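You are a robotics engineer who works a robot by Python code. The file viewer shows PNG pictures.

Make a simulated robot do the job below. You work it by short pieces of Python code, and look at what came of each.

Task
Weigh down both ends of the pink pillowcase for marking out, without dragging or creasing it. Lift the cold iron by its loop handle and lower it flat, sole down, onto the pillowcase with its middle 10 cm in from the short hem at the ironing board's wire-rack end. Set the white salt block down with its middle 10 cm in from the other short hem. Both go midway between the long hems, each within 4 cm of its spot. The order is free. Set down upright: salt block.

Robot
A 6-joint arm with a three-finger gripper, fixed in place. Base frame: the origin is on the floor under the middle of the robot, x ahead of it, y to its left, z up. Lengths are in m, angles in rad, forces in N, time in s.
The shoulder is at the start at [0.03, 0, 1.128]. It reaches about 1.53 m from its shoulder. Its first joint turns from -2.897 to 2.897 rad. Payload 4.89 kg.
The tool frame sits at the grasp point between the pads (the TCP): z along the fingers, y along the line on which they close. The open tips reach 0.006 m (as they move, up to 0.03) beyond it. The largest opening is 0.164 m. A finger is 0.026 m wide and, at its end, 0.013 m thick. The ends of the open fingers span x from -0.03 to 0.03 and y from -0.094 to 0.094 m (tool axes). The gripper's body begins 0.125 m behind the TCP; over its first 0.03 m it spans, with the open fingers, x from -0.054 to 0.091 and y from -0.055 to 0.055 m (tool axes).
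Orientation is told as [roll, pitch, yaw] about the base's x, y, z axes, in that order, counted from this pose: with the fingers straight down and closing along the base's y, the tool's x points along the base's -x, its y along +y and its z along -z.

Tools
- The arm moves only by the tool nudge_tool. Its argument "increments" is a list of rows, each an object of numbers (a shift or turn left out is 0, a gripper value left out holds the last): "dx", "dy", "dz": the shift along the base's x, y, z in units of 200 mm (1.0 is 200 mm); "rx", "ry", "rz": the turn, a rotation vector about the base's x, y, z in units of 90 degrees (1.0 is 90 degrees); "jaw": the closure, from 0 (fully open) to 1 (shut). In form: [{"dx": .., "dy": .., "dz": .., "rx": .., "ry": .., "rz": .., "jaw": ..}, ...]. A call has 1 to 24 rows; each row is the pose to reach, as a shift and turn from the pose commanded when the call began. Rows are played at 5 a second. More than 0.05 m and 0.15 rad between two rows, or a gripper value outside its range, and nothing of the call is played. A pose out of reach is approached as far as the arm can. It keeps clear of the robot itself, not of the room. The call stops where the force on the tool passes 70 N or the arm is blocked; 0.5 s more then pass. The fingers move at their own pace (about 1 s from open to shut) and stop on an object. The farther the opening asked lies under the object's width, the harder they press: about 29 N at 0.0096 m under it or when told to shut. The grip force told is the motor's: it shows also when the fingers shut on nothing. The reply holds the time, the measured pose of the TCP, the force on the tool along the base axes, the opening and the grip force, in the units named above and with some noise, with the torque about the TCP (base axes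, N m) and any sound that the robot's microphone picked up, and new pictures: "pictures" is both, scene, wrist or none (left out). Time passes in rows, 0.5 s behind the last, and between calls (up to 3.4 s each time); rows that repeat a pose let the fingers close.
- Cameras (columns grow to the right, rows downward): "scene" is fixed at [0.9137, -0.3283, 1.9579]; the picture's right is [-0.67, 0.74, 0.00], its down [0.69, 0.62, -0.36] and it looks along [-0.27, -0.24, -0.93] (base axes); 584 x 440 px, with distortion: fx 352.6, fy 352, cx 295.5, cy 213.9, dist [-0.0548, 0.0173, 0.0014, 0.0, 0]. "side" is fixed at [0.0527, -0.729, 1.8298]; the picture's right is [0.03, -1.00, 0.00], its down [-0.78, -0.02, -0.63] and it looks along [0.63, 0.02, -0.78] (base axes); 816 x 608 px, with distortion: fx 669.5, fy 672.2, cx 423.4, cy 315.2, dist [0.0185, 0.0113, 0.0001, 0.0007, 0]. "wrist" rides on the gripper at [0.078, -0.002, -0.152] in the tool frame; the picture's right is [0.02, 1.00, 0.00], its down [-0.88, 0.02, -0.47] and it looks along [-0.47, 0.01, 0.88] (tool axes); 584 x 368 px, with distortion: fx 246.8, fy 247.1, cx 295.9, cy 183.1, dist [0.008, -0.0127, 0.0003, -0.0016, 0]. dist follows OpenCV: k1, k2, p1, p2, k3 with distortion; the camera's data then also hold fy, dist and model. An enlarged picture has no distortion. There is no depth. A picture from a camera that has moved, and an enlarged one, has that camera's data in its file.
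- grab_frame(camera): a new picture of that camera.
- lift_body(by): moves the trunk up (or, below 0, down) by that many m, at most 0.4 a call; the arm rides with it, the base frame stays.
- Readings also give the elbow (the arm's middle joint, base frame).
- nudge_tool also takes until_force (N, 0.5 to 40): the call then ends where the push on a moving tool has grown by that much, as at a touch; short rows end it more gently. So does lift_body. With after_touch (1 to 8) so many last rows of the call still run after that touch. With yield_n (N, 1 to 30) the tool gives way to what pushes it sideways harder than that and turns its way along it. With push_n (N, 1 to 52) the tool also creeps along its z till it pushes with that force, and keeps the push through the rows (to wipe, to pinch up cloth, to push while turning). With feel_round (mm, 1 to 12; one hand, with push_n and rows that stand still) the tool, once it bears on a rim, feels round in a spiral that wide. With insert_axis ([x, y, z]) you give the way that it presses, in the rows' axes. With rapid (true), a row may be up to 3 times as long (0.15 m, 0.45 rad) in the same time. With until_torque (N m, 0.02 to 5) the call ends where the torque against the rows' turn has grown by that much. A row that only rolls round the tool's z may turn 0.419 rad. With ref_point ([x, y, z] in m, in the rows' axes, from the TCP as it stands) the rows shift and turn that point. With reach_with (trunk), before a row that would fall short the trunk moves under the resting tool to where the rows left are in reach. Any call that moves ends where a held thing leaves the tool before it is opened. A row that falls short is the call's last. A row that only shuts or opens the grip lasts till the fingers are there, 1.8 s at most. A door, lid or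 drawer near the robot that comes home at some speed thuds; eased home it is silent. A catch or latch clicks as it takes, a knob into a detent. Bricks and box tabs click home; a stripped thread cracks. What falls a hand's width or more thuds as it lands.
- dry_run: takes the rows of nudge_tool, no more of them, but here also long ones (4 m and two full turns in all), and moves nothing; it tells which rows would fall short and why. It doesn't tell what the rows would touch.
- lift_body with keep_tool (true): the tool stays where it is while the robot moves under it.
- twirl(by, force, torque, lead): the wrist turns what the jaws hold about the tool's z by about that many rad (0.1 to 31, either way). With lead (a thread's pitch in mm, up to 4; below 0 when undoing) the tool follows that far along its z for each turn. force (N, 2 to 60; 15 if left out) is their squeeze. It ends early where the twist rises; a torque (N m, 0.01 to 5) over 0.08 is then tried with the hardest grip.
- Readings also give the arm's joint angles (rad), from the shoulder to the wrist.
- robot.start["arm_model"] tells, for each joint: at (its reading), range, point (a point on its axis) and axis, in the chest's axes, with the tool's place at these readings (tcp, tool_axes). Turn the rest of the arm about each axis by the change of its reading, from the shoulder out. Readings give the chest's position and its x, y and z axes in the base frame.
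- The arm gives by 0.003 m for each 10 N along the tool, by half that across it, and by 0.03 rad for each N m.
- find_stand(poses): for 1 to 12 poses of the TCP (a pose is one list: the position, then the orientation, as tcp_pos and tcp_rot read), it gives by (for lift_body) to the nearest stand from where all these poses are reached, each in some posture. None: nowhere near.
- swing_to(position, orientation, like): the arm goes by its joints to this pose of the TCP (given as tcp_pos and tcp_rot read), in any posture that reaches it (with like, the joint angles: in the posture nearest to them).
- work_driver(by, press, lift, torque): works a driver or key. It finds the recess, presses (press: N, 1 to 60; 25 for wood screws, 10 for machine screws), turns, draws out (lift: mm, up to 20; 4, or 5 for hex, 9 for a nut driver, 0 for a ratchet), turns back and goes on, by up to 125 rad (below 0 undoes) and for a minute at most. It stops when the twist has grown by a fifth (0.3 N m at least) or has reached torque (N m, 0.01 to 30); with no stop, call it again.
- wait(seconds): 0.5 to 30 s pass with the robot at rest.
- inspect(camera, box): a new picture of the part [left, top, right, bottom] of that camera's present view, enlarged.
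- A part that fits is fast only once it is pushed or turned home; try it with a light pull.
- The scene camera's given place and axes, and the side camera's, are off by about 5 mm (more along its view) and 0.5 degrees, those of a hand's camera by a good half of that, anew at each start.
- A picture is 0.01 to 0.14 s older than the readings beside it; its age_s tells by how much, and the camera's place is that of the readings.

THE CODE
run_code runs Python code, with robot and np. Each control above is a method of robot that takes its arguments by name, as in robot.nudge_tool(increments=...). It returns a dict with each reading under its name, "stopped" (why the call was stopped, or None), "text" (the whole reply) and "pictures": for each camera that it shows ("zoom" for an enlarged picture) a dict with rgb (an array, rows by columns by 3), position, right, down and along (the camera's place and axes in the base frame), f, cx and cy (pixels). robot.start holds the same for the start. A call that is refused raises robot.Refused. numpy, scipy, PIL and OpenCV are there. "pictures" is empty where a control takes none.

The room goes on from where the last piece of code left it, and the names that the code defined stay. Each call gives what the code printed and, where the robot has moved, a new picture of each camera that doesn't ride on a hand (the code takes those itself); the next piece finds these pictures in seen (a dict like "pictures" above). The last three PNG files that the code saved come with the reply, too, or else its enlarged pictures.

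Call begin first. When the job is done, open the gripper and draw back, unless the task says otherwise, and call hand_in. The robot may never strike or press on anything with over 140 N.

Request:
begin()

```text
The code runs in /workdir/runs/start0.
time_s: 0.0
tcp_pos: [0.5355, -0.3325, 1.1769]
tcp_rot: [0.0, 0.0, 0.0]
force: [-0.7, -0.3, 0.3]
moment: [-0.03, -0.01, -0.04]
width: 0.1637
finger_force: 0.1
joint angles: [0.581, 0.03, 0.0, 2.04, 0.0, 1.571, -0.581]
elbow: [0.0449, -0.0093, 1.7219]
trunk travel left (down, up): [-0.175, 0.215]
chest position: [-0.0009, 0.0008, 1.1281]
chest axes: [[1.0, 0.0002, 0.0], [-0.0002, 1.0, 0.0], [0.0, 0.0, 1.0]]
at 0 s; pictures: scene, side
```

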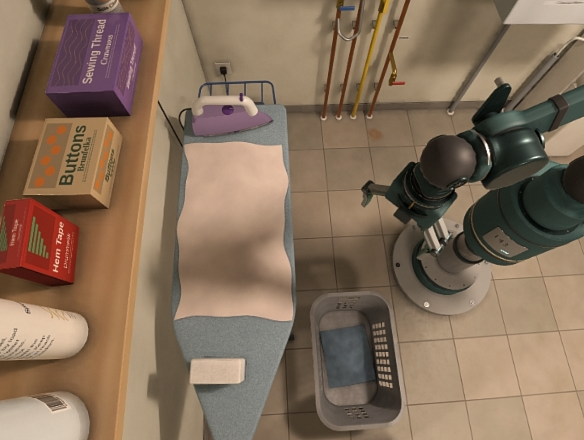

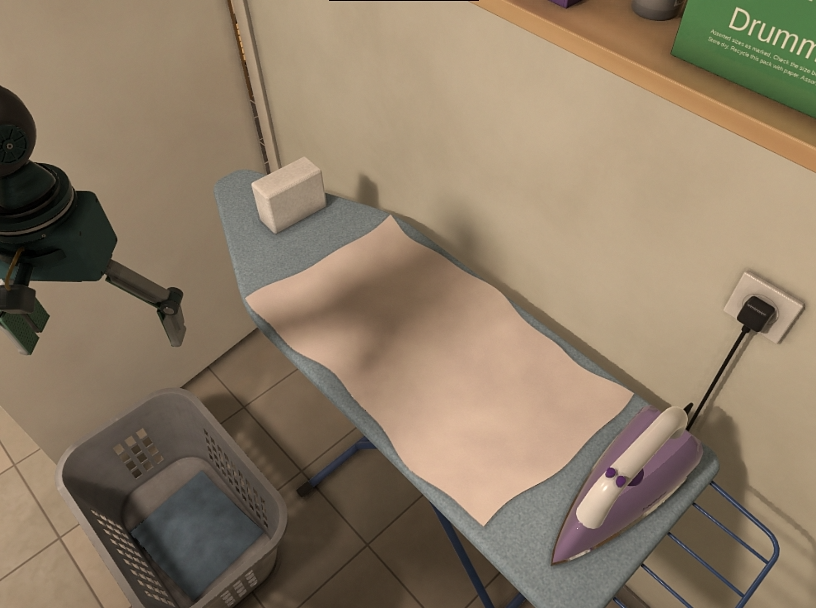

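```python
print(robot.start.keys())
for k,v in robot.start.items():
    if k!='pictures' and k!='text': print(k,v)
for c,p in robot.start['pictures'].items():
    print(c,{k:(v if k!='rgb' else v.shape) for k,v in p.items()})
from PIL import Image
r=robot.grab_frame(camera='wrist'); 
print(r['text'])
p=r['pictures']['wrist']; print({k:(v if k!='rgb' else v.shape) for k,v in p.items()})
Image.fromarray(p['rgb']).save('w.png')
r=robot.inspect(camera='side',box=[520,370,780,590]); Image.fromarray(r['pictures']['zoom']['rgb']).save('z1.png')
p=r['pictures']['zoom']; print({k:(v if k!='rgb' else v.shape) for k,v in p.items()})
r=robot.inspect(camera='scene',box=[165,55,305,160]); Image.fromarray(r['pictures']['zoom']['rgb']).save('z2.png')
```

```text
dict_keys(['stopped', 'text', 'time_s', 'tcp_pos', 'tcp_rot', 'force', 'moment', 'width', 'finger_force', 'joint angles', 'elbow', 'trunk travel left (down, up)', 'chest position', 'chest axes', 'pictures', 'arm_model'])
stopped None
time_s 0.0
tcp_pos [0.5355, -0.3325, 1.1769]
tcp_rot [0.0, 0.0, 0.0]
force [-0.7, -0.3, 0.3]
moment [-0.03, -0.01, -0.04]
width 0.1637
finger_force 0.1
joint angles [0.581, 0.03, 0.0, 2.04, 0.0, 1.571, -0.581]
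elbow [0.0449, -0.0093, 1.7219]
trunk travel left (down, up) [-0.175, 0.215]
chest position [-0.0009, 0.0008, 1.1281]
chest axes [[1.0, 0.0002, 0.0], [-0.0002, 1.0, 0.0], [0.0, 0.0, 1.0]]
arm_model {'at': [0.58172, 0.02932, 0.0, 2.04012, 0.0, 1.5708, -0.58207], 'range': [[-2.86234, 2.86234], [-0.90757, 1.46608], [0.0, 0.0], [0.48869, 2.9147], [-2.86234, 2.86234], [-2.00713, 2.00713], [-3.00197, 3.00197]], 'point': [[0.03, 0.0, -0.178], [0.03, 0.0, 0.0], [0.0344, -0.0029, 0.1778], [0.0446, -0.0096, 0.5925], [0.4523, -0.2778, 0.3451], [0.5359, -0.3327, 0.3451], [0.5359, -0.3327, 0.2801]], 'axis': [[0.0, 0.0, -1.0], [0.0, 0.0, 0.0], [0.0, 0.0, 0.0], [0.0, 0.0, 0.0], [0.8355, -0.5495, 0.0], [0.5495, 0.8355, 0.0], [0.0, 0.0, -1.0]], 'slides': [False, False, False, False, False, False, False], 'tcp': [0.5359, -0.3327, 0.0481], 'tool_axes': [[-1.0, -0.0002, 0.0], [-0.0002, 1.0, 0.0], [0.0, 0.0, -1.0]]}
scene {'position': array([ 0.9137, -0.3283,  1.9579]), 'right': array([-0.6678,  0.7443,  0.    ]), 'down': array([ 0.6945,  0.6231, -0.3597]), 'along': array([-0.2677, -0.2402, -0.9331]), 'f': 352.6, 'cx': 295.5, 'cy': 213.9, 'fy': 352.0, 'dist': array([-0.0548,  0.0173,  0.0014,  0.    ,  0.    ]), 'model': 'radial', 'age_s': 0.112, 'rgb': (440, 584, 3)}
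wrist {'position': array([ 0.4576, -0.3343,  1.3277]), 'right': array([-0.0204,  0.9998,  0.0011]), 'down': array([0.8805, 0.0175, 0.4737]), 'along': array([ 0.4736,  0.0107, -0.8807]), 'f': 246.8, 'cx': 295.9, 'cy': 183.1, 'fy': 247.1, 'dist': array([ 0.008 , -0.0127,  0.0003, -0.0016,  0.    ]), 'model': 'radial', 'age_s': 0.017, 'rgb': (368, 584, 3)}
side {'position': array([ 0.0527, -0.729 ,  1.8298]), 'right': array([ 0.026 , -0.9997,  0.    ]), 'down': array([-0.7775, -0.0202, -0.6286]), 'along': array([ 0.6284,  0.0163, -0.7777]), 'f': 669.5, 'cx': 423.4, 'cy': 315.2, 'fy': 672.2, 'dist': array([0.0185, 0.0113, 0.0001, 0.0007, 0.    ]), 'model': 'radial', 'age_s': 0.096, 'rgb': (608, 816, 3)}
taken
{'position': array([ 0.4576, -0.3343,  1.3277]), 'right': array([-0.0204,  0.9998,  0.0011]), 'down': array([0.8805, 0.0175, 0.4737]), 'along': array([ 0.4736,  0.0107, -0.8807]), 'f': 246.8, 'cx': 295.9, 'cy': 183.1, 'fy': 247.1, 'dist': array([ 0.008 , -0.0127,  0.0003, -0.0016,  0.    ]), 'model': 'radial', 'age_s': 0.017, 'rgb': (368, 584, 3)}
{'position': array([ 0.0527, -0.729 ,  1.8298]), 'right': array([ 0.026 , -0.9997,  0.    ]), 'down': array([-0.7775, -0.0202, -0.6286]), 'along': array([ 0.6284,  0.0163, -0.7777]), 'f': 1856.6, 'cx': -216.2, 'cy': -150.4, 'age_s': 0.096, 'rgb': (606, 816, 3)}
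at 0 s; pictures: w.png, z1.png, z2.png
```

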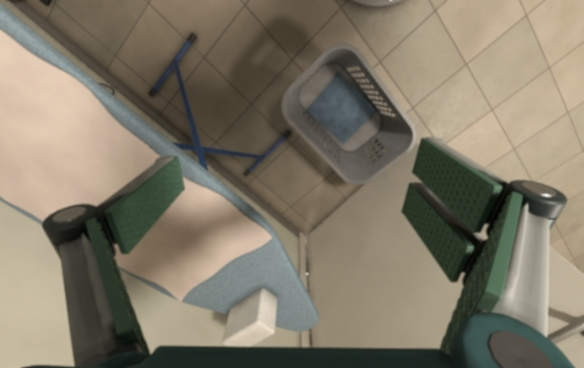

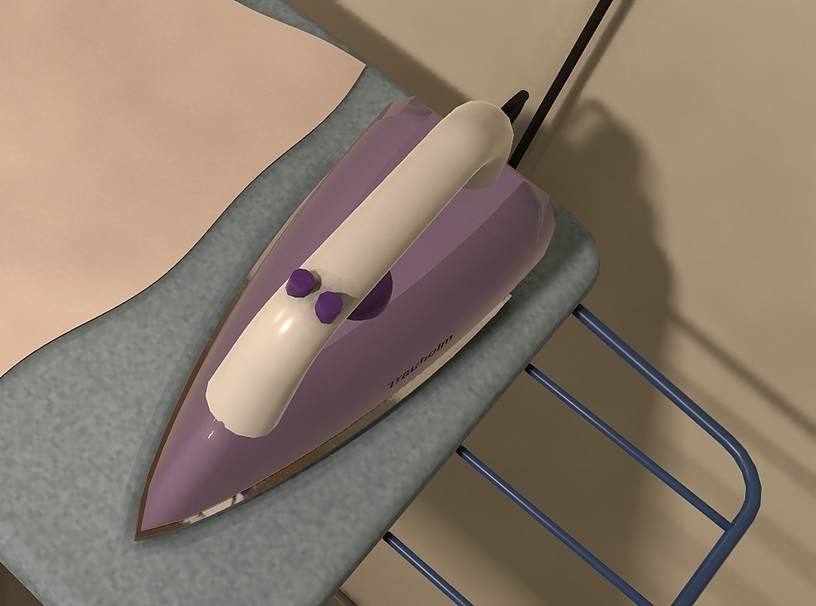

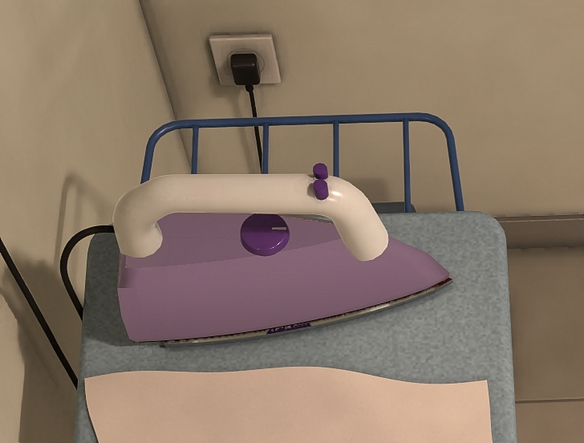

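```python
import cv2
def ray(p,u,v):
    if 'dist' in p and p.get('dist') is not None:
        K=np.array([[p['f'],0,p['cx']],[0,p.get('fy',p['f']),p['cy']],[0,0,1]])
        x,y=cv2.undistortPoints(np.array([[[u,v]]],float),K,np.array(p['dist'],float))[0,0]
    else:
        x=(u-p['cx'])/p['f']; y=(v-p['cy'])/p.get('fy',p['f'])
    d=x*np.array(p['right'])+y*np.array(p['down'])+np.array(p['along'])
    return np.array(p['position']),d/np.linalg.norm(d)
def tri(*obs):
    A=np.zeros((3,3));b=np.zeros(3);R=[]
    for p,u,v in obs:
        o,d=ray(p,u,v);M=np.eye(3)-np.outer(d,d);A+=M;b+=M@o;R.append((o,M))
    X=np.linalg.solve(A,b)
    return X.round(4),[round(float(np.linalg.norm(M@(X-o))),4) for o,M in R]
def onz(p,u,v,z):
    o,d=ray(p,u,v);return (o+d*(z-o[2])/d[2]).round(4)
def proj(p,X):
    X=np.array(X,float)-p['position'];c=np.array([X@p['right'],X@p['down'],X@p['along']])
    if 'dist' in p:
        K=np.array([[p['f'],0,p['cx']],[0,p.get('fy',p['f']),p['cy']],[0,0,1]])
        return cv2.projectPoints(c[None],np.zeros(3),np.zeros(3),K,np.array(p['dist'],float))[0][0,0]
    return np.array([p['f']*c[0]/c[2]+p['cx'],p['f']*c[1]/c[2]+p['cy']])
def zoom(cam,box,name):
    z=robot.inspect(camera=cam,box=box)['pictures']['zoom'];Image.fromarray(z['rgb']).save(name);return z
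S0=robot.start['pictures']['scene'];D0=robot.start['pictures']['side']
for n,a,b in [('c rack wall',(184,143),(633,392)),('c rack robot',(282,145),(484,526)),('c nose wall',(174,319),(391,214)),('c nose robot',(293,321),(246,298)),('iron tip',(273,120),(553,564))]:
    print(n,tri((S0,*a),(D0,*b)))
zs_iron=robot.inspect(camera='scene',box=[165,55,305,160])['pictures']['zoom']
zd_iron=robot.inspect(camera='side',box=[520,370,780,590])['pictures']['zoom']
zs_b=zoom('scene',[160,300,310,412],'z1.png')
zd_b=zoom('side',[200,140,420,304],'z2.png')
zs_c=zoom('scene',[120,60,260,190],'z3.png')
```

```text
c rack wall (array([ 0.6675, -1.0696,  0.8866]), [0.0098, 0.0098])
c rack robot (array([ 0.4361, -0.8136,  0.8736]), [0.0064, 0.0064])
c nose wall (array([ 1.0898, -0.6419,  0.8832]), [0.0081, 0.0081])
c nose robot (array([ 0.8587, -0.3809,  0.8755]), [0.0052, 0.0052])
iron tip (array([ 0.3823, -0.9081,  0.8795]), [0.0065, 0.0065])
at 0 s; pictures: z1.png, z2.png, z3.png
```

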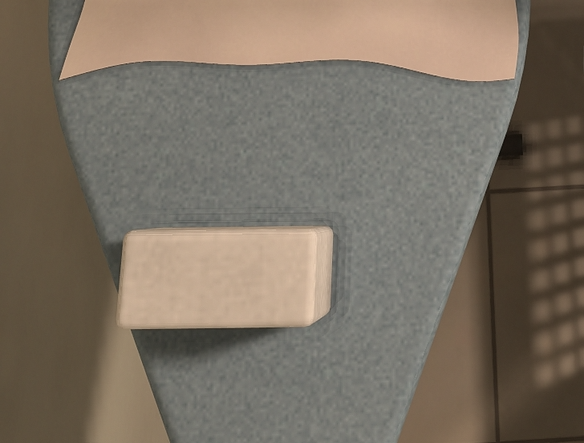

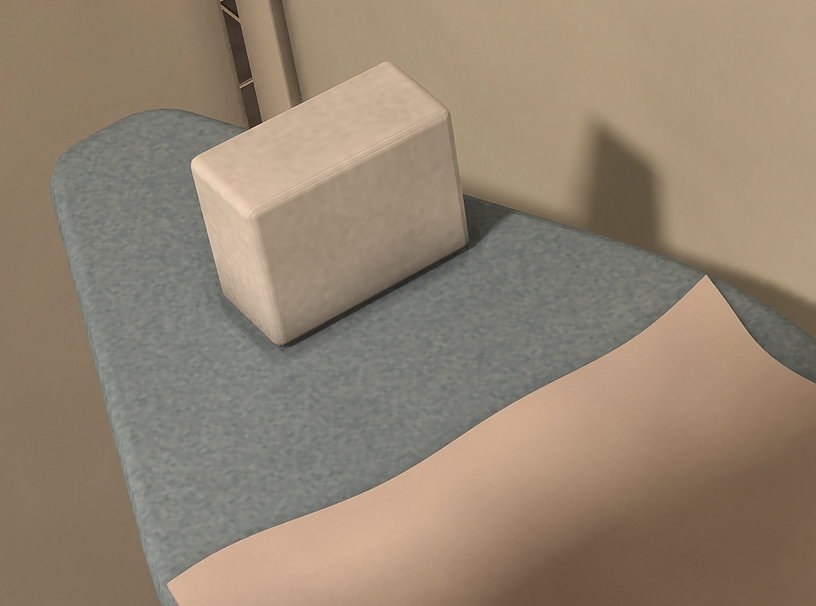

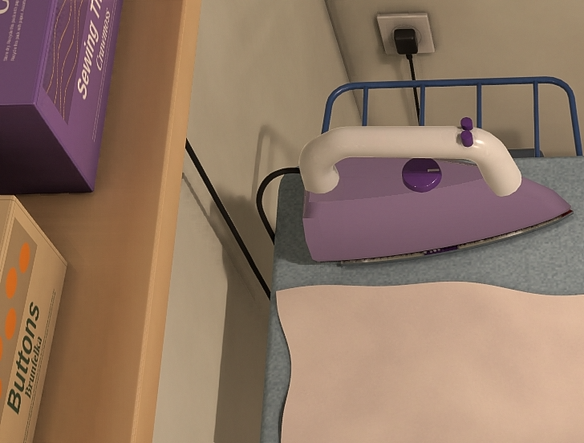

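```python
def plane(p,a,b):
    o,d1=ray(p,*a);_,d2=ray(p,*b);n=np.cross(d1,d2);n/=np.linalg.norm(n);return o,n
o,n=plane(S0,(168,2),(116,430))
for uv in [(480,4),(650,87),(812,168)]:
    oo,d=ray(D0,*uv);t=((o-oo)@n)/(d@n);print('shelf',oo+t*d)
print('btn1',tri((zs_iron,320,186),(zd_iron,301,280)))
print('btn2',tri((zs_iron,320,168),(zd_iron,329,305)))
print('tip',tri((zs_iron,453,281),(zd_iron,136,540)))
print('blk top robot/cloth',tri((zs_b,317,230),(zd_b,254,217)))
print('blk top wall/cloth',tri((zs_b,126,232),(zd_b,449,110)))
print('blk top wall/nose',tri((zs_b,118,326),(zd_b,388,62)))
print('blk top robot/nose',tri((zs_b,310,325),(zd_b,192,161)))
print('blk bot robot/cloth',tri((zs_b,333,229),(zd_b,281,345)))
print('cloth c',tri((zs_b,59,80),(zd_b,707,275)),tri((zs_b,514,78),(zd_b,167,583)))
W0=robot.grab_frame(camera='wrist')['pictures']['wrist']
print(tri((W0,272,238),(zd_b,167,583)),tri((W0,272,238),(zs_b,514,78)))
```

```text
shelf [ 0.78361476 -0.77213828  1.46909797]
shelf [ 0.62440943 -0.92809298  1.47054683]
shelf [ 0.51096282 -1.04160021  1.46789835]
btn1 (array([ 0.4572, -0.9704,  1.0174]), [0.0069, 0.0069])
btn2 (array([ 0.4448, -0.9821,  1.0179]), [0.0075, 0.0075])
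tip (array([ 0.3814, -0.9066,  0.8742]), [0.0072, 0.0072])
blk top robot/cloth (array([ 1.026 , -0.4122,  0.9723]), [0.0054, 0.0054])
blk top wall/cloth (array([ 1.1113, -0.5048,  0.9764]), [0.0073, 0.0073])
blk top wall/nose (array([ 1.1536, -0.4661,  0.9746]), [0.0075, 0.0075])
blk top robot/nose (array([ 1.0694, -0.3732,  0.9726]), [0.0067, 0.0067])
blk bot robot/cloth (array([ 1.0278, -0.4111,  0.8797]), [0.0066, 0.0066])
cloth c (array([ 1.0929, -0.6411,  0.8788]), [0.0081, 0.0081]) (array([ 0.8581, -0.3824,  0.8779]), [0.0077, 0.0077])
(array([ 0.8407, -0.3807,  0.8896]), [0.0031, 0.0031]) (array([ 0.8608, -0.387 ,  0.8616]), [0.0033, 0.0033])
at 0 s; pictures: none, as the robot has not moved
```

```python
from scipy.spatial.transform import Rotation as Rot
R0=np.diag([-1.,1,-1])
A=np.array([1,1,0])/2**.5; Wd=np.array([1,-1,0])/2**.5; Z=np.array([0,0,1.])
def P(a,w,z): return a*A+w*Wd+z*Z
def aw(X): X=np.array(X);return np.array([X@A,X@Wd,X[2]]).round(4)
last=robot.wait(seconds=0.5)
def rot_of(r): return Rot.from_euler('xyz',r['tcp_rot'])
cmd_p=np.array(last['tcp_pos']);cmd_R=rot_of(last)
def show(r):
    print('t',r['time_s'],'aw',aw(r['tcp_pos']),'rot',np.degrees(r['tcp_rot']).round(1),'F',r['force'],'M',r['moment'],'w',r['width'],'ff',r['finger_force'],'stop',r['stopped'])
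    ex=[l for l in r['text'].split('\n') if any(k in l.lower() for k in('sound','heard','short','thud','click','mean'))]
    if ex: print(ex)
def mkrows(dp,rv,n,jaw=None,smooth=True):
    rows=[]
    for i in range(1,n+1):
        s=i/n
        if smooth: s=0.5-0.5*np.cos(np.pi*s)
        d=dp*s/0.2;q=rv*s/(np.pi/2)
        row=dict(dx=float(d[0]),dy=float(d[1]),dz=float(d[2]),rx=float(q[0]),ry=float(q[1]),rz=float(q[2]))
        if jaw is not None: row['jaw']=jaw
        rows.append(row)
    return rows
def goto(p,R=None,jaw=None,step=0.025,rstep=0.08,pics=None,smooth=True,**kw):
    global cmd_p,cmd_R,last
    p=np.array(p,float)
    if R is None: R=cmd_R
    dp=p-cmd_p;rv=(R*cmd_R.inv()).as_rotvec()
    n=int(max(2,np.ceil(np.linalg.norm(dp)/step),np.ceil(np.linalg.norm(rv)/rstep)))
    k=int(np.ceil(n/24));n=int(np.ceil(n/k))
    for j in range(k):
        a=dict(kw)
        if pics and j==k-1: a['pictures']=pics
        last=robot.nudge_tool(increments=mkrows(dp/k,rv/k,n,jaw,smooth),**a)
        if last['stopped']:
            cmd_p=np.array(last['tcp_pos']);cmd_R=rot_of(last);show(last);return last
        cmd_p=cmd_p+dp/k;cmd_R=Rot.from_rotvec(rv/k)*cmd_R
    show(last);return last
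def yawR(deg,tilt=0):
    # tilt>0: fingers lean toward the wall
    return Rot.from_rotvec(-A*np.radians(tilt))*Rot.from_euler('z',deg,degrees=True)
def wpic(name=None,s=2):
    p=robot.grab_frame(camera='wrist')['pictures']['wrist']
    if name: Image.fromarray(p['rgb']).resize((584*s,368*s),Image.LANCZOS).save(name)
    return p
print(aw(cmd_p), yawR(0,10).apply([0,0,-1]))
tgt=P(0.42,0.90,1.15)
print(robot.dry_run(increments=mkrows(tgt-cmd_p,np.array([0,0,-np.pi/4]),6))['text'])
print(robot.find_stand(poses=[list(P(0.46,1.08,0.95))+[0,0,-0.785],list(P(-0.36,1.08,1.0))+[0,0,-0.785],list(P(-0.36,1.08,1.06))+[0,0,-0.785]])['text'])
goto(tgt,yawR(-45))
W1=wpic('w1.png')
print(last['elbow'])
```

```text
[0.1434 0.6139 1.1769] [ 0.1227878  -0.1227878  -0.98480775]
every row is in reach
by: 0.1
t 4.2 aw [0.4222 0.9001 1.1515] rot [  0.1   0.1 -44.8] F [0.3, -0.3, 0.0] M [-0.06, 0.01, 0.01] w 0.1637 ff 0.1 stop None
[0.352, -0.1245, 1.6104]
at 4 s; pictures: scene, side, w1.png
```

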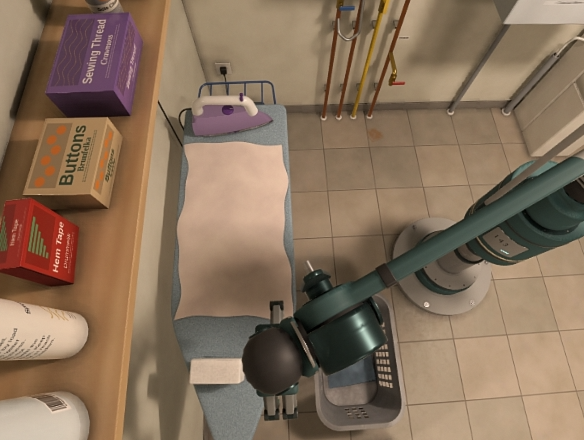

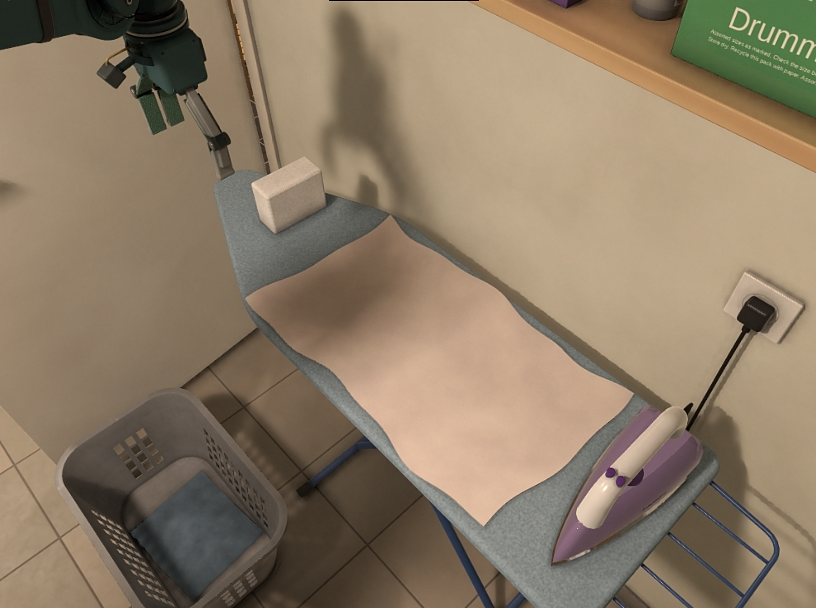

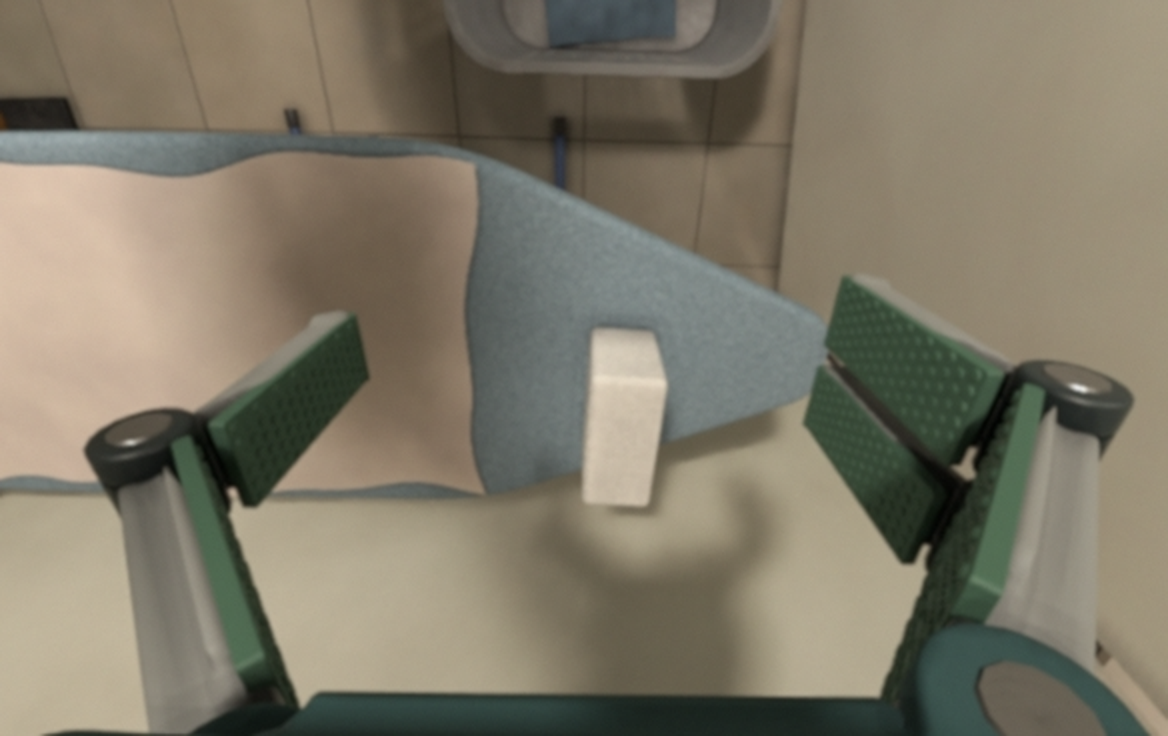

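```python
goto(P(0.22,0.92,1.14)); W2=wpic('w2.png')
goto(P(-0.17,0.92,1.14)); W3=wpic('w3.png')
goto(P(-0.36,0.94,1.14)); W4=wpic('w4.png')
print(last['elbow'],last['joint angles'],last['trunk travel left (down, up)'])
```

```text
t 6.5 aw [0.2225 0.9181 1.1387] rot [  0.1   0.1 -44.7] F [0.5, -0.1, -0.3] M [0.01, 0.02, 0.0] w 0.1637 ff 0.1 stop None
t 10.0 aw [-0.1711  0.9204  1.14  ] rot [  0.2  -0.1 -44.7] F [-0.4, -0.4, 0.4] M [0.03, -0.04, -0.02] w 0.1637 ff 0.1 stop None
t 12.0 aw [-0.3603  0.9368  1.1371] rot [  0.2   0.1 -44.7] F [0.1, -0.5, 0.2] M [-0.01, -0.01, 0.05] w 0.1637 ff 0.1 stop None
[0.1698, -0.3369, 1.5946] [1.182, 0.672, 0.0, 1.864, 0.003, 1.574, -0.4] [-0.175, 0.215]
at 12 s; pictures: scene, side, w2.png, w3.png, w4.png
```

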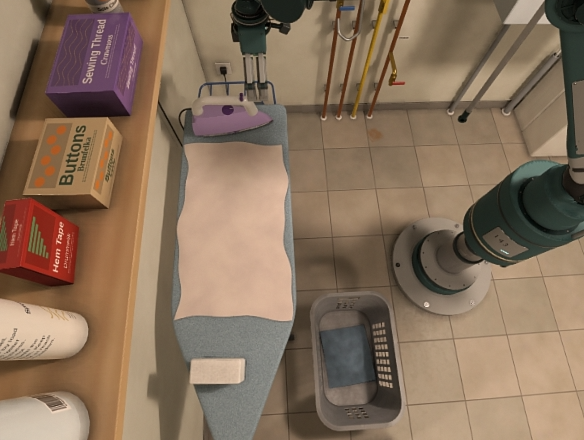

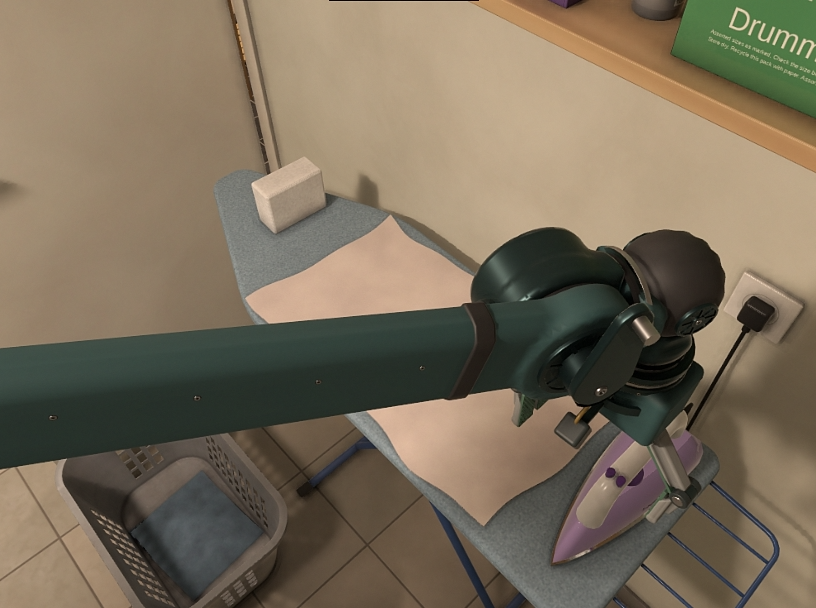

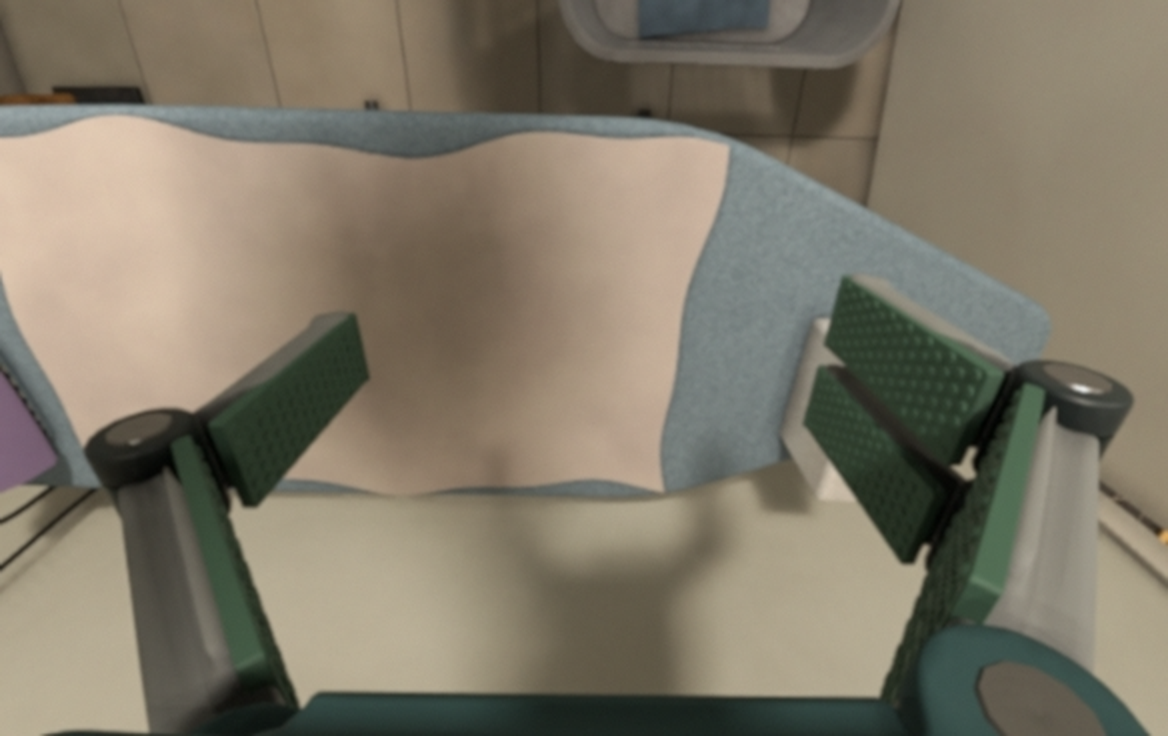

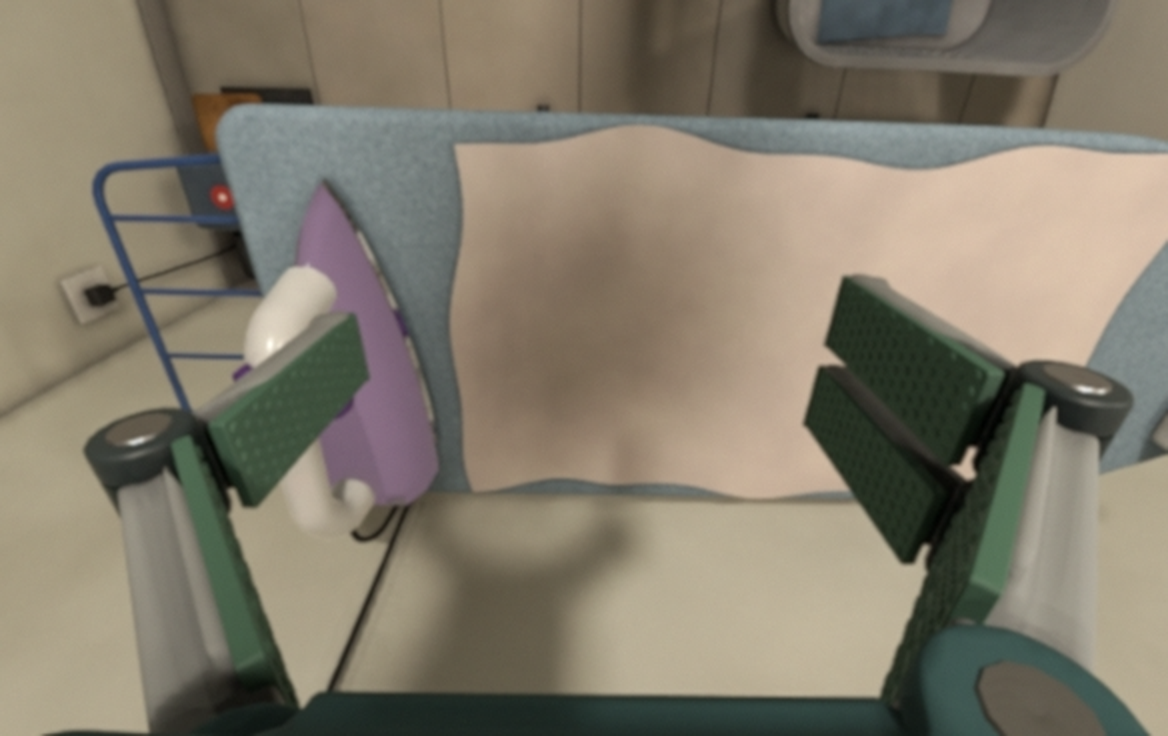

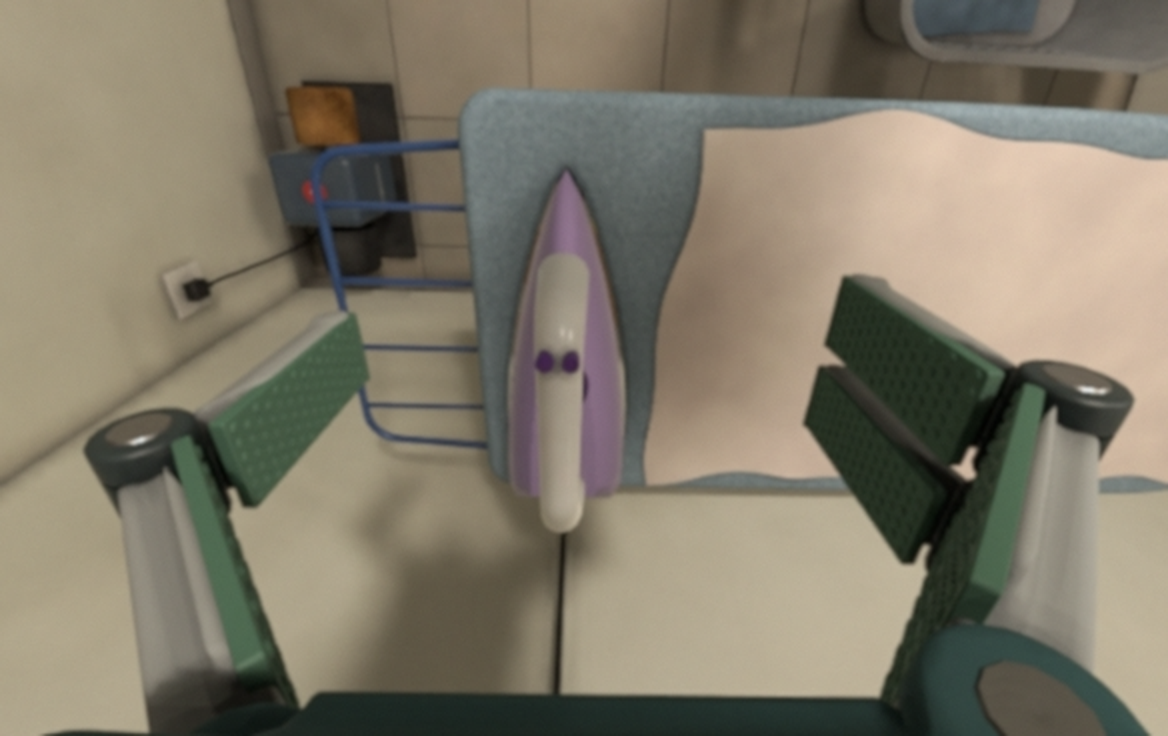

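```python
def h(p,u,v): return (p,(u+.5)/2-.5,(v+.5)/2-.5)
def T(*o):
    X,e=tri(*o);return aw(X),e
print('nose robot',T(h(W1,476,165),h(W2,730,146)))
print('nose wall',T(h(W1,484,493),h(W2,664,492)))
print('rack robot',T(h(W3,455,144),h(W4,704,129)))
print('rack wall',T(h(W3,472,490),h(W4,645,484)))
print('tip',T(h(W3,324,179),h(W4,567,167)))
print('btn2',T(h(W3,240,374),h(W4,544,361)))
# joint bundle: per-camera small rotation+shift
pts={
 'nr':[('W1',)+h(W1,476,165),('W2',)+h(W2,730,146),('S',zs_b,514,78),('D',zd_b,167,583)],
 'nw':[('W1',)+h(W1,484,493),('W2',)+h(W2,664,492),('S',zs_b,59,80),('D',zd_b,707,275)],
 'rr':[('W3',)+h(W3,455,144),('W4',)+h(W4,704,129),('S',zs_iron,487,380),('D',D0,484,526)],
 'rw':[('W3',)+h(W3,472,490),('W4',)+h(W4,645,484),('S',zs_iron,85,378),('D',zd_iron,366,65)],
 'tip':[('W3',)+h(W3,324,179),('W4',)+h(W4,567,167),('S',zs_iron,453,281),('D',zd_iron,136,540)],
 'b1':[('W4',)+h(W4,570,362),('S',zs_iron,320,186),('D',zd_iron,301,280)],
 'b2':[('W4',)+h(W4,544,361),('S',zs_iron,320,168),('D',zd_iron,329,305)],
 'k_rc':[('W1',)+h(W1,591,376),('S',zs_b,317,230),('D',zd_b,254,217)],
 'k_wc':[('W1',)+h(W1,584,501),('S',zs_b,126,232),('D',zd_b,449,110)],
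 'k_wn':[('W1',)+h(W1,647,505),('S',zs_b,118,326),('D',zd_b,388,62)],
 'k_rn':[('W1',)+h(W1,666,379),('S',zs_b,310,325),('D',zd_b,192,161)],
 'k_rcb':[('W1',)+h(W1,594,328),('S',zs_b,333,229),('D',zd_b,281,345)],
}
from scipy.optimize import least_squares
def corr(p,x,local):
    q=dict(p);B=np.array([p['right'],p['down'],p['along']]).T
    B2=B@Rot.from_rotvec(x[:3]).as_matrix()
    q['right'],q['down'],q['along']=B2.T;q['position']=np.array(p['position'])+B@x[3:6];return q
names=list(pts);idx={'S':0,'D':1,'W':2}
def res(x):
    r=[]
    for i,n in enumerate(names):
        X=x[18+3*i:21+3*i]
        for c,p,u,v in pts[n]:
            k=idx[c[0]];q=corr(p,x[6*k:6*k+6],0);o,d=ray(q,u,v);e=X-o;e=e-d*(e@d)
            r+=list(e/0.0015)
    for k,s in enumerate([1,1,0.6]):
        r+=list(x[6*k:6*k+3]/(0.0087*s))+list(x[6*k+3:6*k+6]/(0.005*s))
    return np.array(r)
x0=np.concatenate([np.zeros(18)]+[tri(*[o[1:] for o in pts[n]])[0] for n in names])
sol=least_squares(res,x0);CX=sol.x[:18].reshape(3,6);print(CX.round(4),np.sqrt(np.mean(sol.fun**2)))
PT={n:sol.x[18+3*i:21+3*i] for i,n in enumerate(names)}
for n in names: print(n,aw(PT[n]))
cS=lambda p:corr(p,CX[0],0);cD=lambda p:corr(p,CX[1],0);cW=lambda p:corr(p,CX[2],0)
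```

```text
nose robot (array([0.3269, 0.8697, 0.8747]), [0.0003, 0.0003])
nose wall (array([0.3079, 1.2112, 0.8826]), [0.0014, 0.0014])
rack robot (array([-0.2765,  0.8757,  0.8771]), [0.0006, 0.0006])
rack wall (array([-0.2947,  1.2242,  0.8765]), [0.0003, 0.0003])
tip (array([-0.3796,  0.9038,  0.8823]), [0.0002, 0.0002])
btn2 (array([-0.3881,  0.9998,  1.0219]), [0.0002, 0.0002])
[[ 0.005   0.0088 -0.0042  0.0028  0.0001  0.0038]
 [-0.0024  0.004  -0.0054  0.0021  0.0014 -0.0033]
 [-0.0011  0.0017 -0.0009  0.0017  0.0015 -0.    ]] 0.35055691639075576
nr [0.3289 0.871  0.8762]
nw [0.3109 1.2176 0.8788]
rr [-0.2743  0.8777  0.8776]
rw [-0.2916  1.2249  0.8789]
tip [-0.3782  0.9052  0.879 ]
b1 [-0.3695  1.0033  1.0201]
b2 [-0.386   1.0027  1.0209]
k_rc [0.4258 1.01   0.9709]
k_wc [0.4218 1.1358 0.9736]
k_wn [0.4782 1.1381 0.9731]
k_rn [0.4842 1.0129 0.97  ]
k_rcb [0.4279 1.0104 0.8781]
at 12 s; pictures: none, as the robot has not moved
```

```python
def rectify(p,z=0.878,a0=-0.5,a1=0.55,w0=0.8,w1=1.35,res=0.001):
    aa,ww=np.meshgrid(np.arange(a0,a1,res),np.arange(w0,w1,res))
    X=aa[...,None]*A+ww[...,None]*Wd+z*Z-np.array(p['position'])
    x=X@p['right']/(X@p['along']);y=X@p['down']/(X@p['along'])
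    if 'dist' in p:
        k1,k2,p1,p2,k3=p['dist'];r2=x*x+y*y;f=1+k1*r2+k2*r2*r2+k3*r2**3
        x,y=x*f+2*p1*x*y+p2*(r2+2*x*x),y*f+p1*(r2+2*y*y)+2*p2*x*y
    return cv2.remap(p['rgb'],(p['f']*x+p['cx']).astype('f4'),(p.get('fy',p['f'])*y+p['cy']).astype('f4'),cv2.INTER_CUBIC)
RD0=rectify(cD(D0));RS0=rectify(cS(S0))
from scipy import ndimage as ndi
def clothmask(R):
    R=R.astype(float);m=((R[...,0]-R[...,1])/(R[...,0]+1)>0.15)&(R[...,1]>R[...,2])&(R[...,0]>90)
    m=ndi.binary_opening(m,iterations=2);l,n=ndi.label(m);return l==l[250,500]
for R in (RD0,RS0):
    m=clothmask(R)
    for w in (0.9,0.97,1.05,1.13,1.19):
        i=np.where(m[int((w-0.8)*1000)])[0];print('w',w,'a',i.min()/1000-0.5,i.max()/1000-0.5)
    for a in (-0.25,-0.185,-0.1,0,0.1,0.215,0.28):
        i=np.where(m[:,int((a+0.5)*1000)])[0];print('a',a,'w',i.min()/1000+.8,i.max()/1000+.8,(i.min()+i.max())/2000+.8)
Image.fromarray(np.vstack([RD0,RS0])).save('r.png')
for p in [P(-0.378,1.07,1.0),P(-0.378,1.07,1.08),P(-0.19,1.07,1.06),P(0.452,1.074,0.94),P(0.452,1.074,1.03)]:
    print(robot.dry_run(increments=mkrows(p-cmd_p,np.zeros(3),6))['text'])
```

```text
w 0.9 a -0.269 0.32499999999999996
w 0.97 a -0.278 0.30900000000000005
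w 1.05 a -0.29200000000000004 0.30500000000000005
w 1.13 a -0.29000000000000004 0.30000000000000004
w 1.19 a -0.29300000000000004 0.30300000000000005
a -0.25 w 0.879 1.214 1.0465
a -0.185 w 0.873 1.201 1.037
a -0.1 w 0.867 1.206 1.0365
a 0 w 0.879 1.241 1.06
a 0.1 w 0.887 1.214 1.0505
a 0.215 w 0.867 1.2000000000000002 1.0335
a 0.28 w 0.8680000000000001 1.205 1.0365
w 0.9 a -0.265 0.32399999999999995
w 0.97 a -0.276 0.30800000000000005
w 1.05 a -0.29100000000000004 0.30200000000000005
w 1.13 a -0.29000000000000004 0.29700000000000004
w 1.19 a -0.29300000000000004 0.29900000000000004
a -0.25 w 0.883 1.212 1.0475
a -0.185 w 0.877 1.201 1.0390000000000001
a -0.1 w 0.872 1.206 1.0390000000000001
a 0 w 0.884 1.275 1.0795000000000001
a 0.1 w 0.891 1.2730000000000001 1.082
a 0.215 w 0.871 1.201 1.036
a 0.28 w 0.872 1.207 1.0395
every row is in reach
every row is in reach
every row is in reach
every row is in reach
every row is in reach
at 12 s; pictures: scene, side, r.png
```

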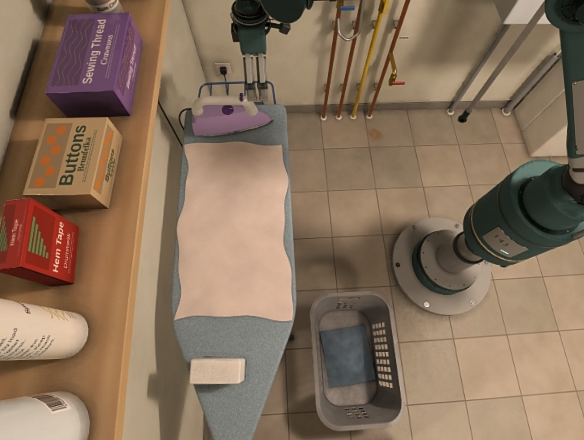

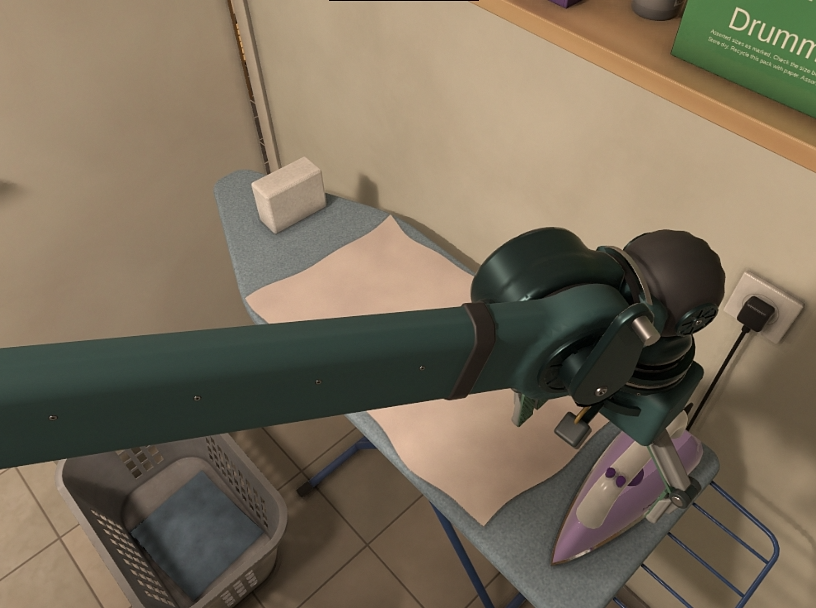

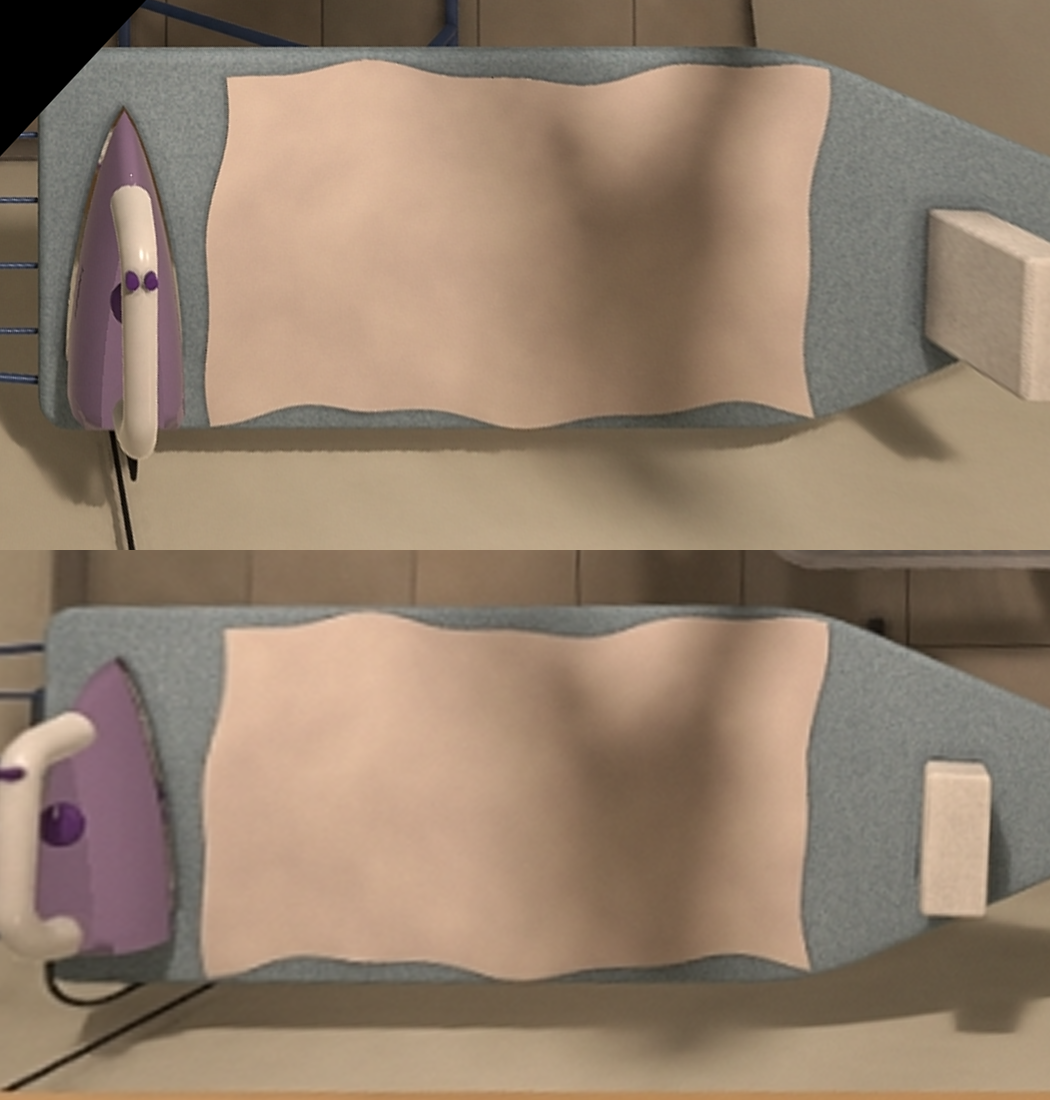

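```python
def ona(p,u,v,a):
    o,d=ray(p,u,v);return aw(o+d*(a-o@A)/(d@A))
zi=cS(zs_iron)
for n,uv in [('handle mid',(250,193.5)),('handle rear',(170,195)),('handle front',(305,193)),('dial top',(265,231)),('rear post',(135,245)),('heel top',(120,262)),('front foot',(368,248))]:
    print(n,ona(zi,*uv,-0.378))
print('sole rear corner',aw(onz(cD(zd_iron),510,298,0.88)),aw(onz(zi,163,346,0.88)))
print('body rear',aw(onz(zi,130,341,0.895)))
for uv in [(560,395),(561,450),(561,500)]: print('handle W4',aw(onz(*h(cW(W4),*uv),0.998)))
goto(P(-0.378,0.98,1.10),jaw=0.55)
robot.wait(seconds=0.6)
W5=wpic('w5.png')
z=zoom('scene',[150,0,330,135],'z1.png')
z=zoom('side',[500,330,816,566],'z2.png')
```

```text
handle mid [-0.378   1.0622  1.004 ]
handle rear [-0.378   1.1262  1.0057]
handle front [-0.378   1.0181  1.0022]
dial top [-0.378   1.0582  0.9566]
rear post [-0.378   1.1696  0.9448]
heel top [-0.378   1.188   0.9229]
front foot [-0.378   0.9747  0.9291]
sole rear corner [-0.4352  1.1569  0.88  ] [-0.3204  1.1589  0.88  ]
body rear [-0.3166  1.1835  0.895 ]
handle W4 [-0.3775  1.0406  0.998 ]
handle W4 [-0.3768  1.088   0.998 ]
handle W4 [-0.377  1.137  0.998]
t 13.5 aw [-0.3793  0.9796  1.0992] rot [  0.1   0.2 -45.1] F [-0.7, 1.1, 0.5] M [0.04, 0.01, 0.01] w 0.0739 ff 0.1 stop None
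at 14 s; pictures: scene, side, w5.png, z1.png, z2.png
```

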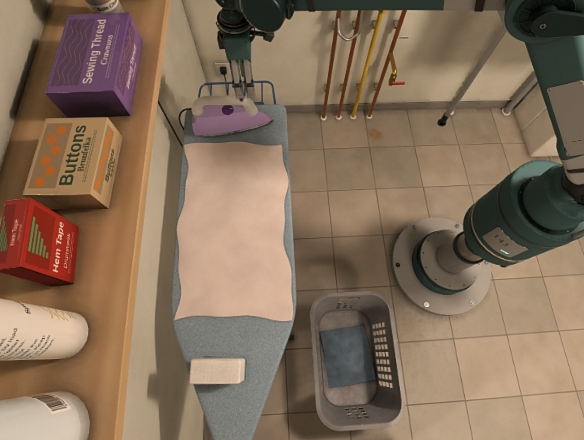

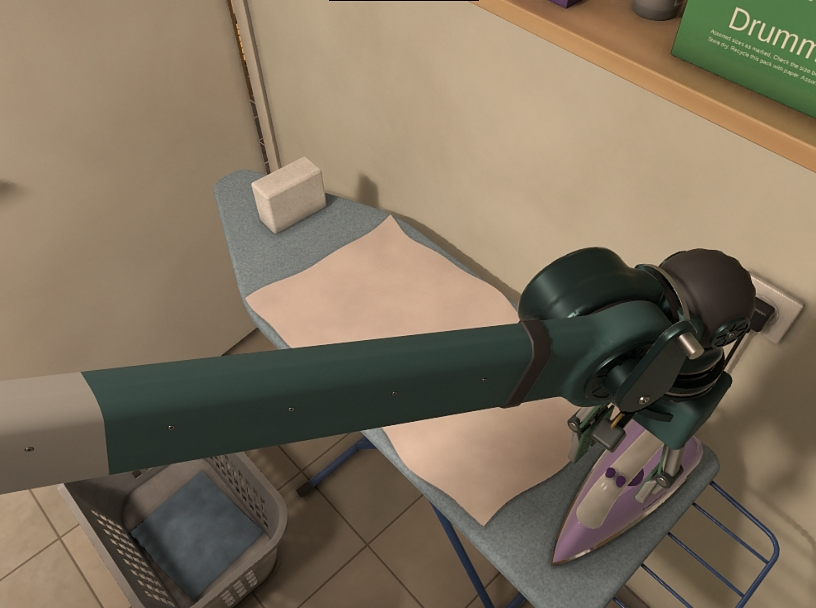

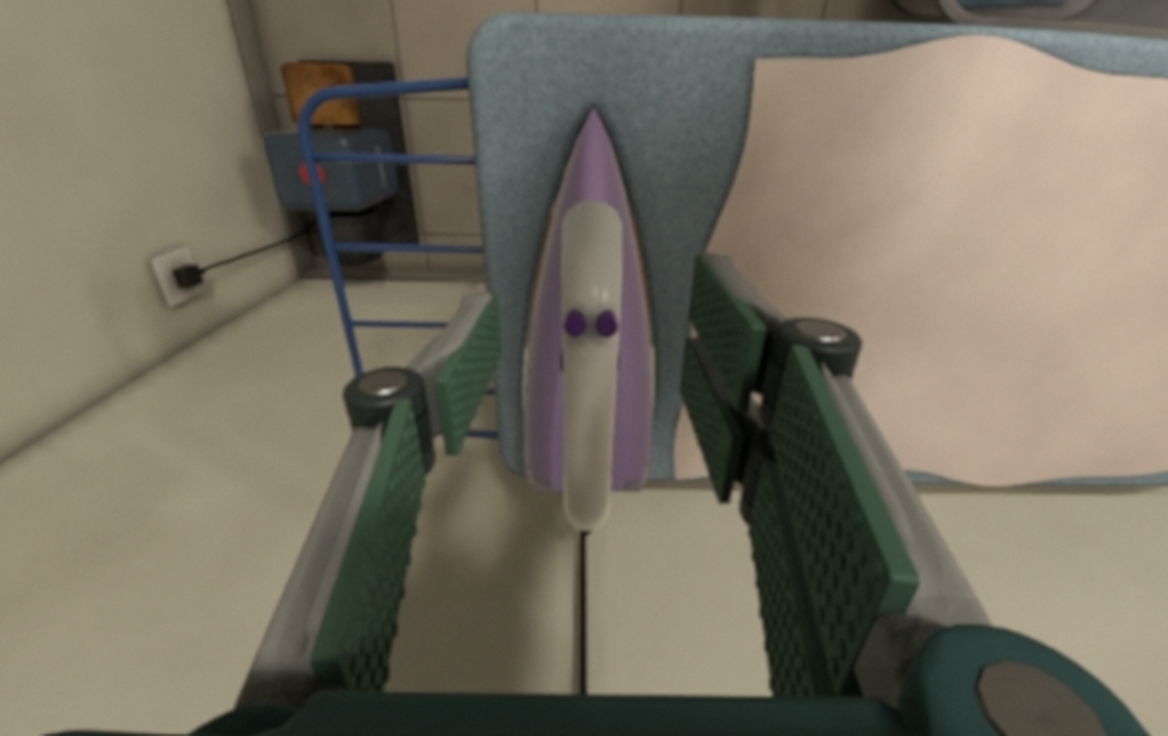

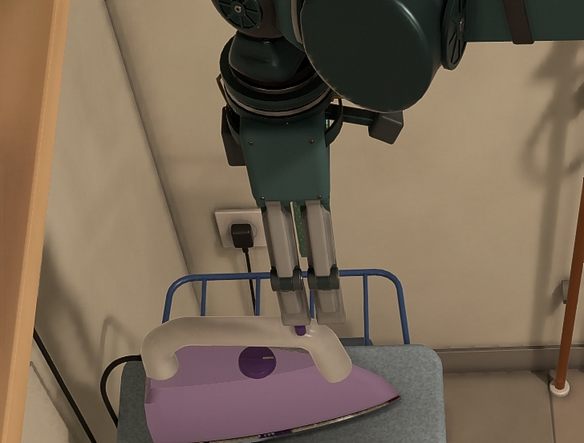

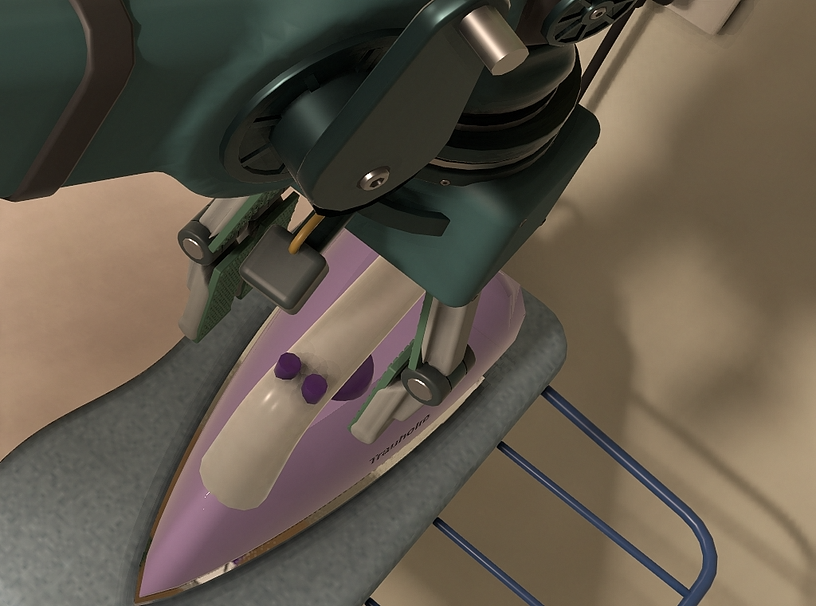

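```python
o,n=plane(cS(S0),(168,2),(116,430))
for uv in [(480,4),(650,87),(812,168)]:
    oo,d=ray(cD(D0),*uv);t=((o-oo)@n)/(d@n);print('shelf',aw(oo+t*d))
goto(P(-0.378,1.01,1.055),step=0.015)
goto(P(-0.378,1.07,1.035),step=0.015)
goto(P(-0.378,1.07,1.002),step=0.008,until_force=6)
W6=wpic('w6.png')
z=zoom('scene',[150,20,310,140],'z1.png')
z=zoom('side',[500,330,816,566],'z2.png')
print(last['elbow'])
```

```text
shelf [-0.0082  1.0869  1.4779]
shelf [-0.2261  1.0845  1.4809]
shelf [-0.3828  1.0844  1.4796]
t 15.3 aw [-0.3779  1.011   1.0538] rot [  0.1   0.3 -45.1] F [0.0, -0.4, -1.1] M [-0.01, 0.05, 0.01] w 0.0739 ff 0.0 stop None
t 16.7 aw [-0.3777  1.0709  1.0318] rot [ -0.1   0.5 -45.2] F [0.6, -0.5, -0.6] M [-0.01, 0.02, -0.03] w 0.0739 ff 0.3 stop None
t 18.6 aw [-0.3781  1.0703  1.0015] rot [  0.2   0.2 -45.1] F [-0.1, 0.5, -0.4] M [0.03, 0.03, 0.02] w 0.0739 ff 0.1 stop None
[0.2317, -0.4541, 1.4511]
at 19 s; pictures: scene, side, w6.png, z1.png, z2.png
```

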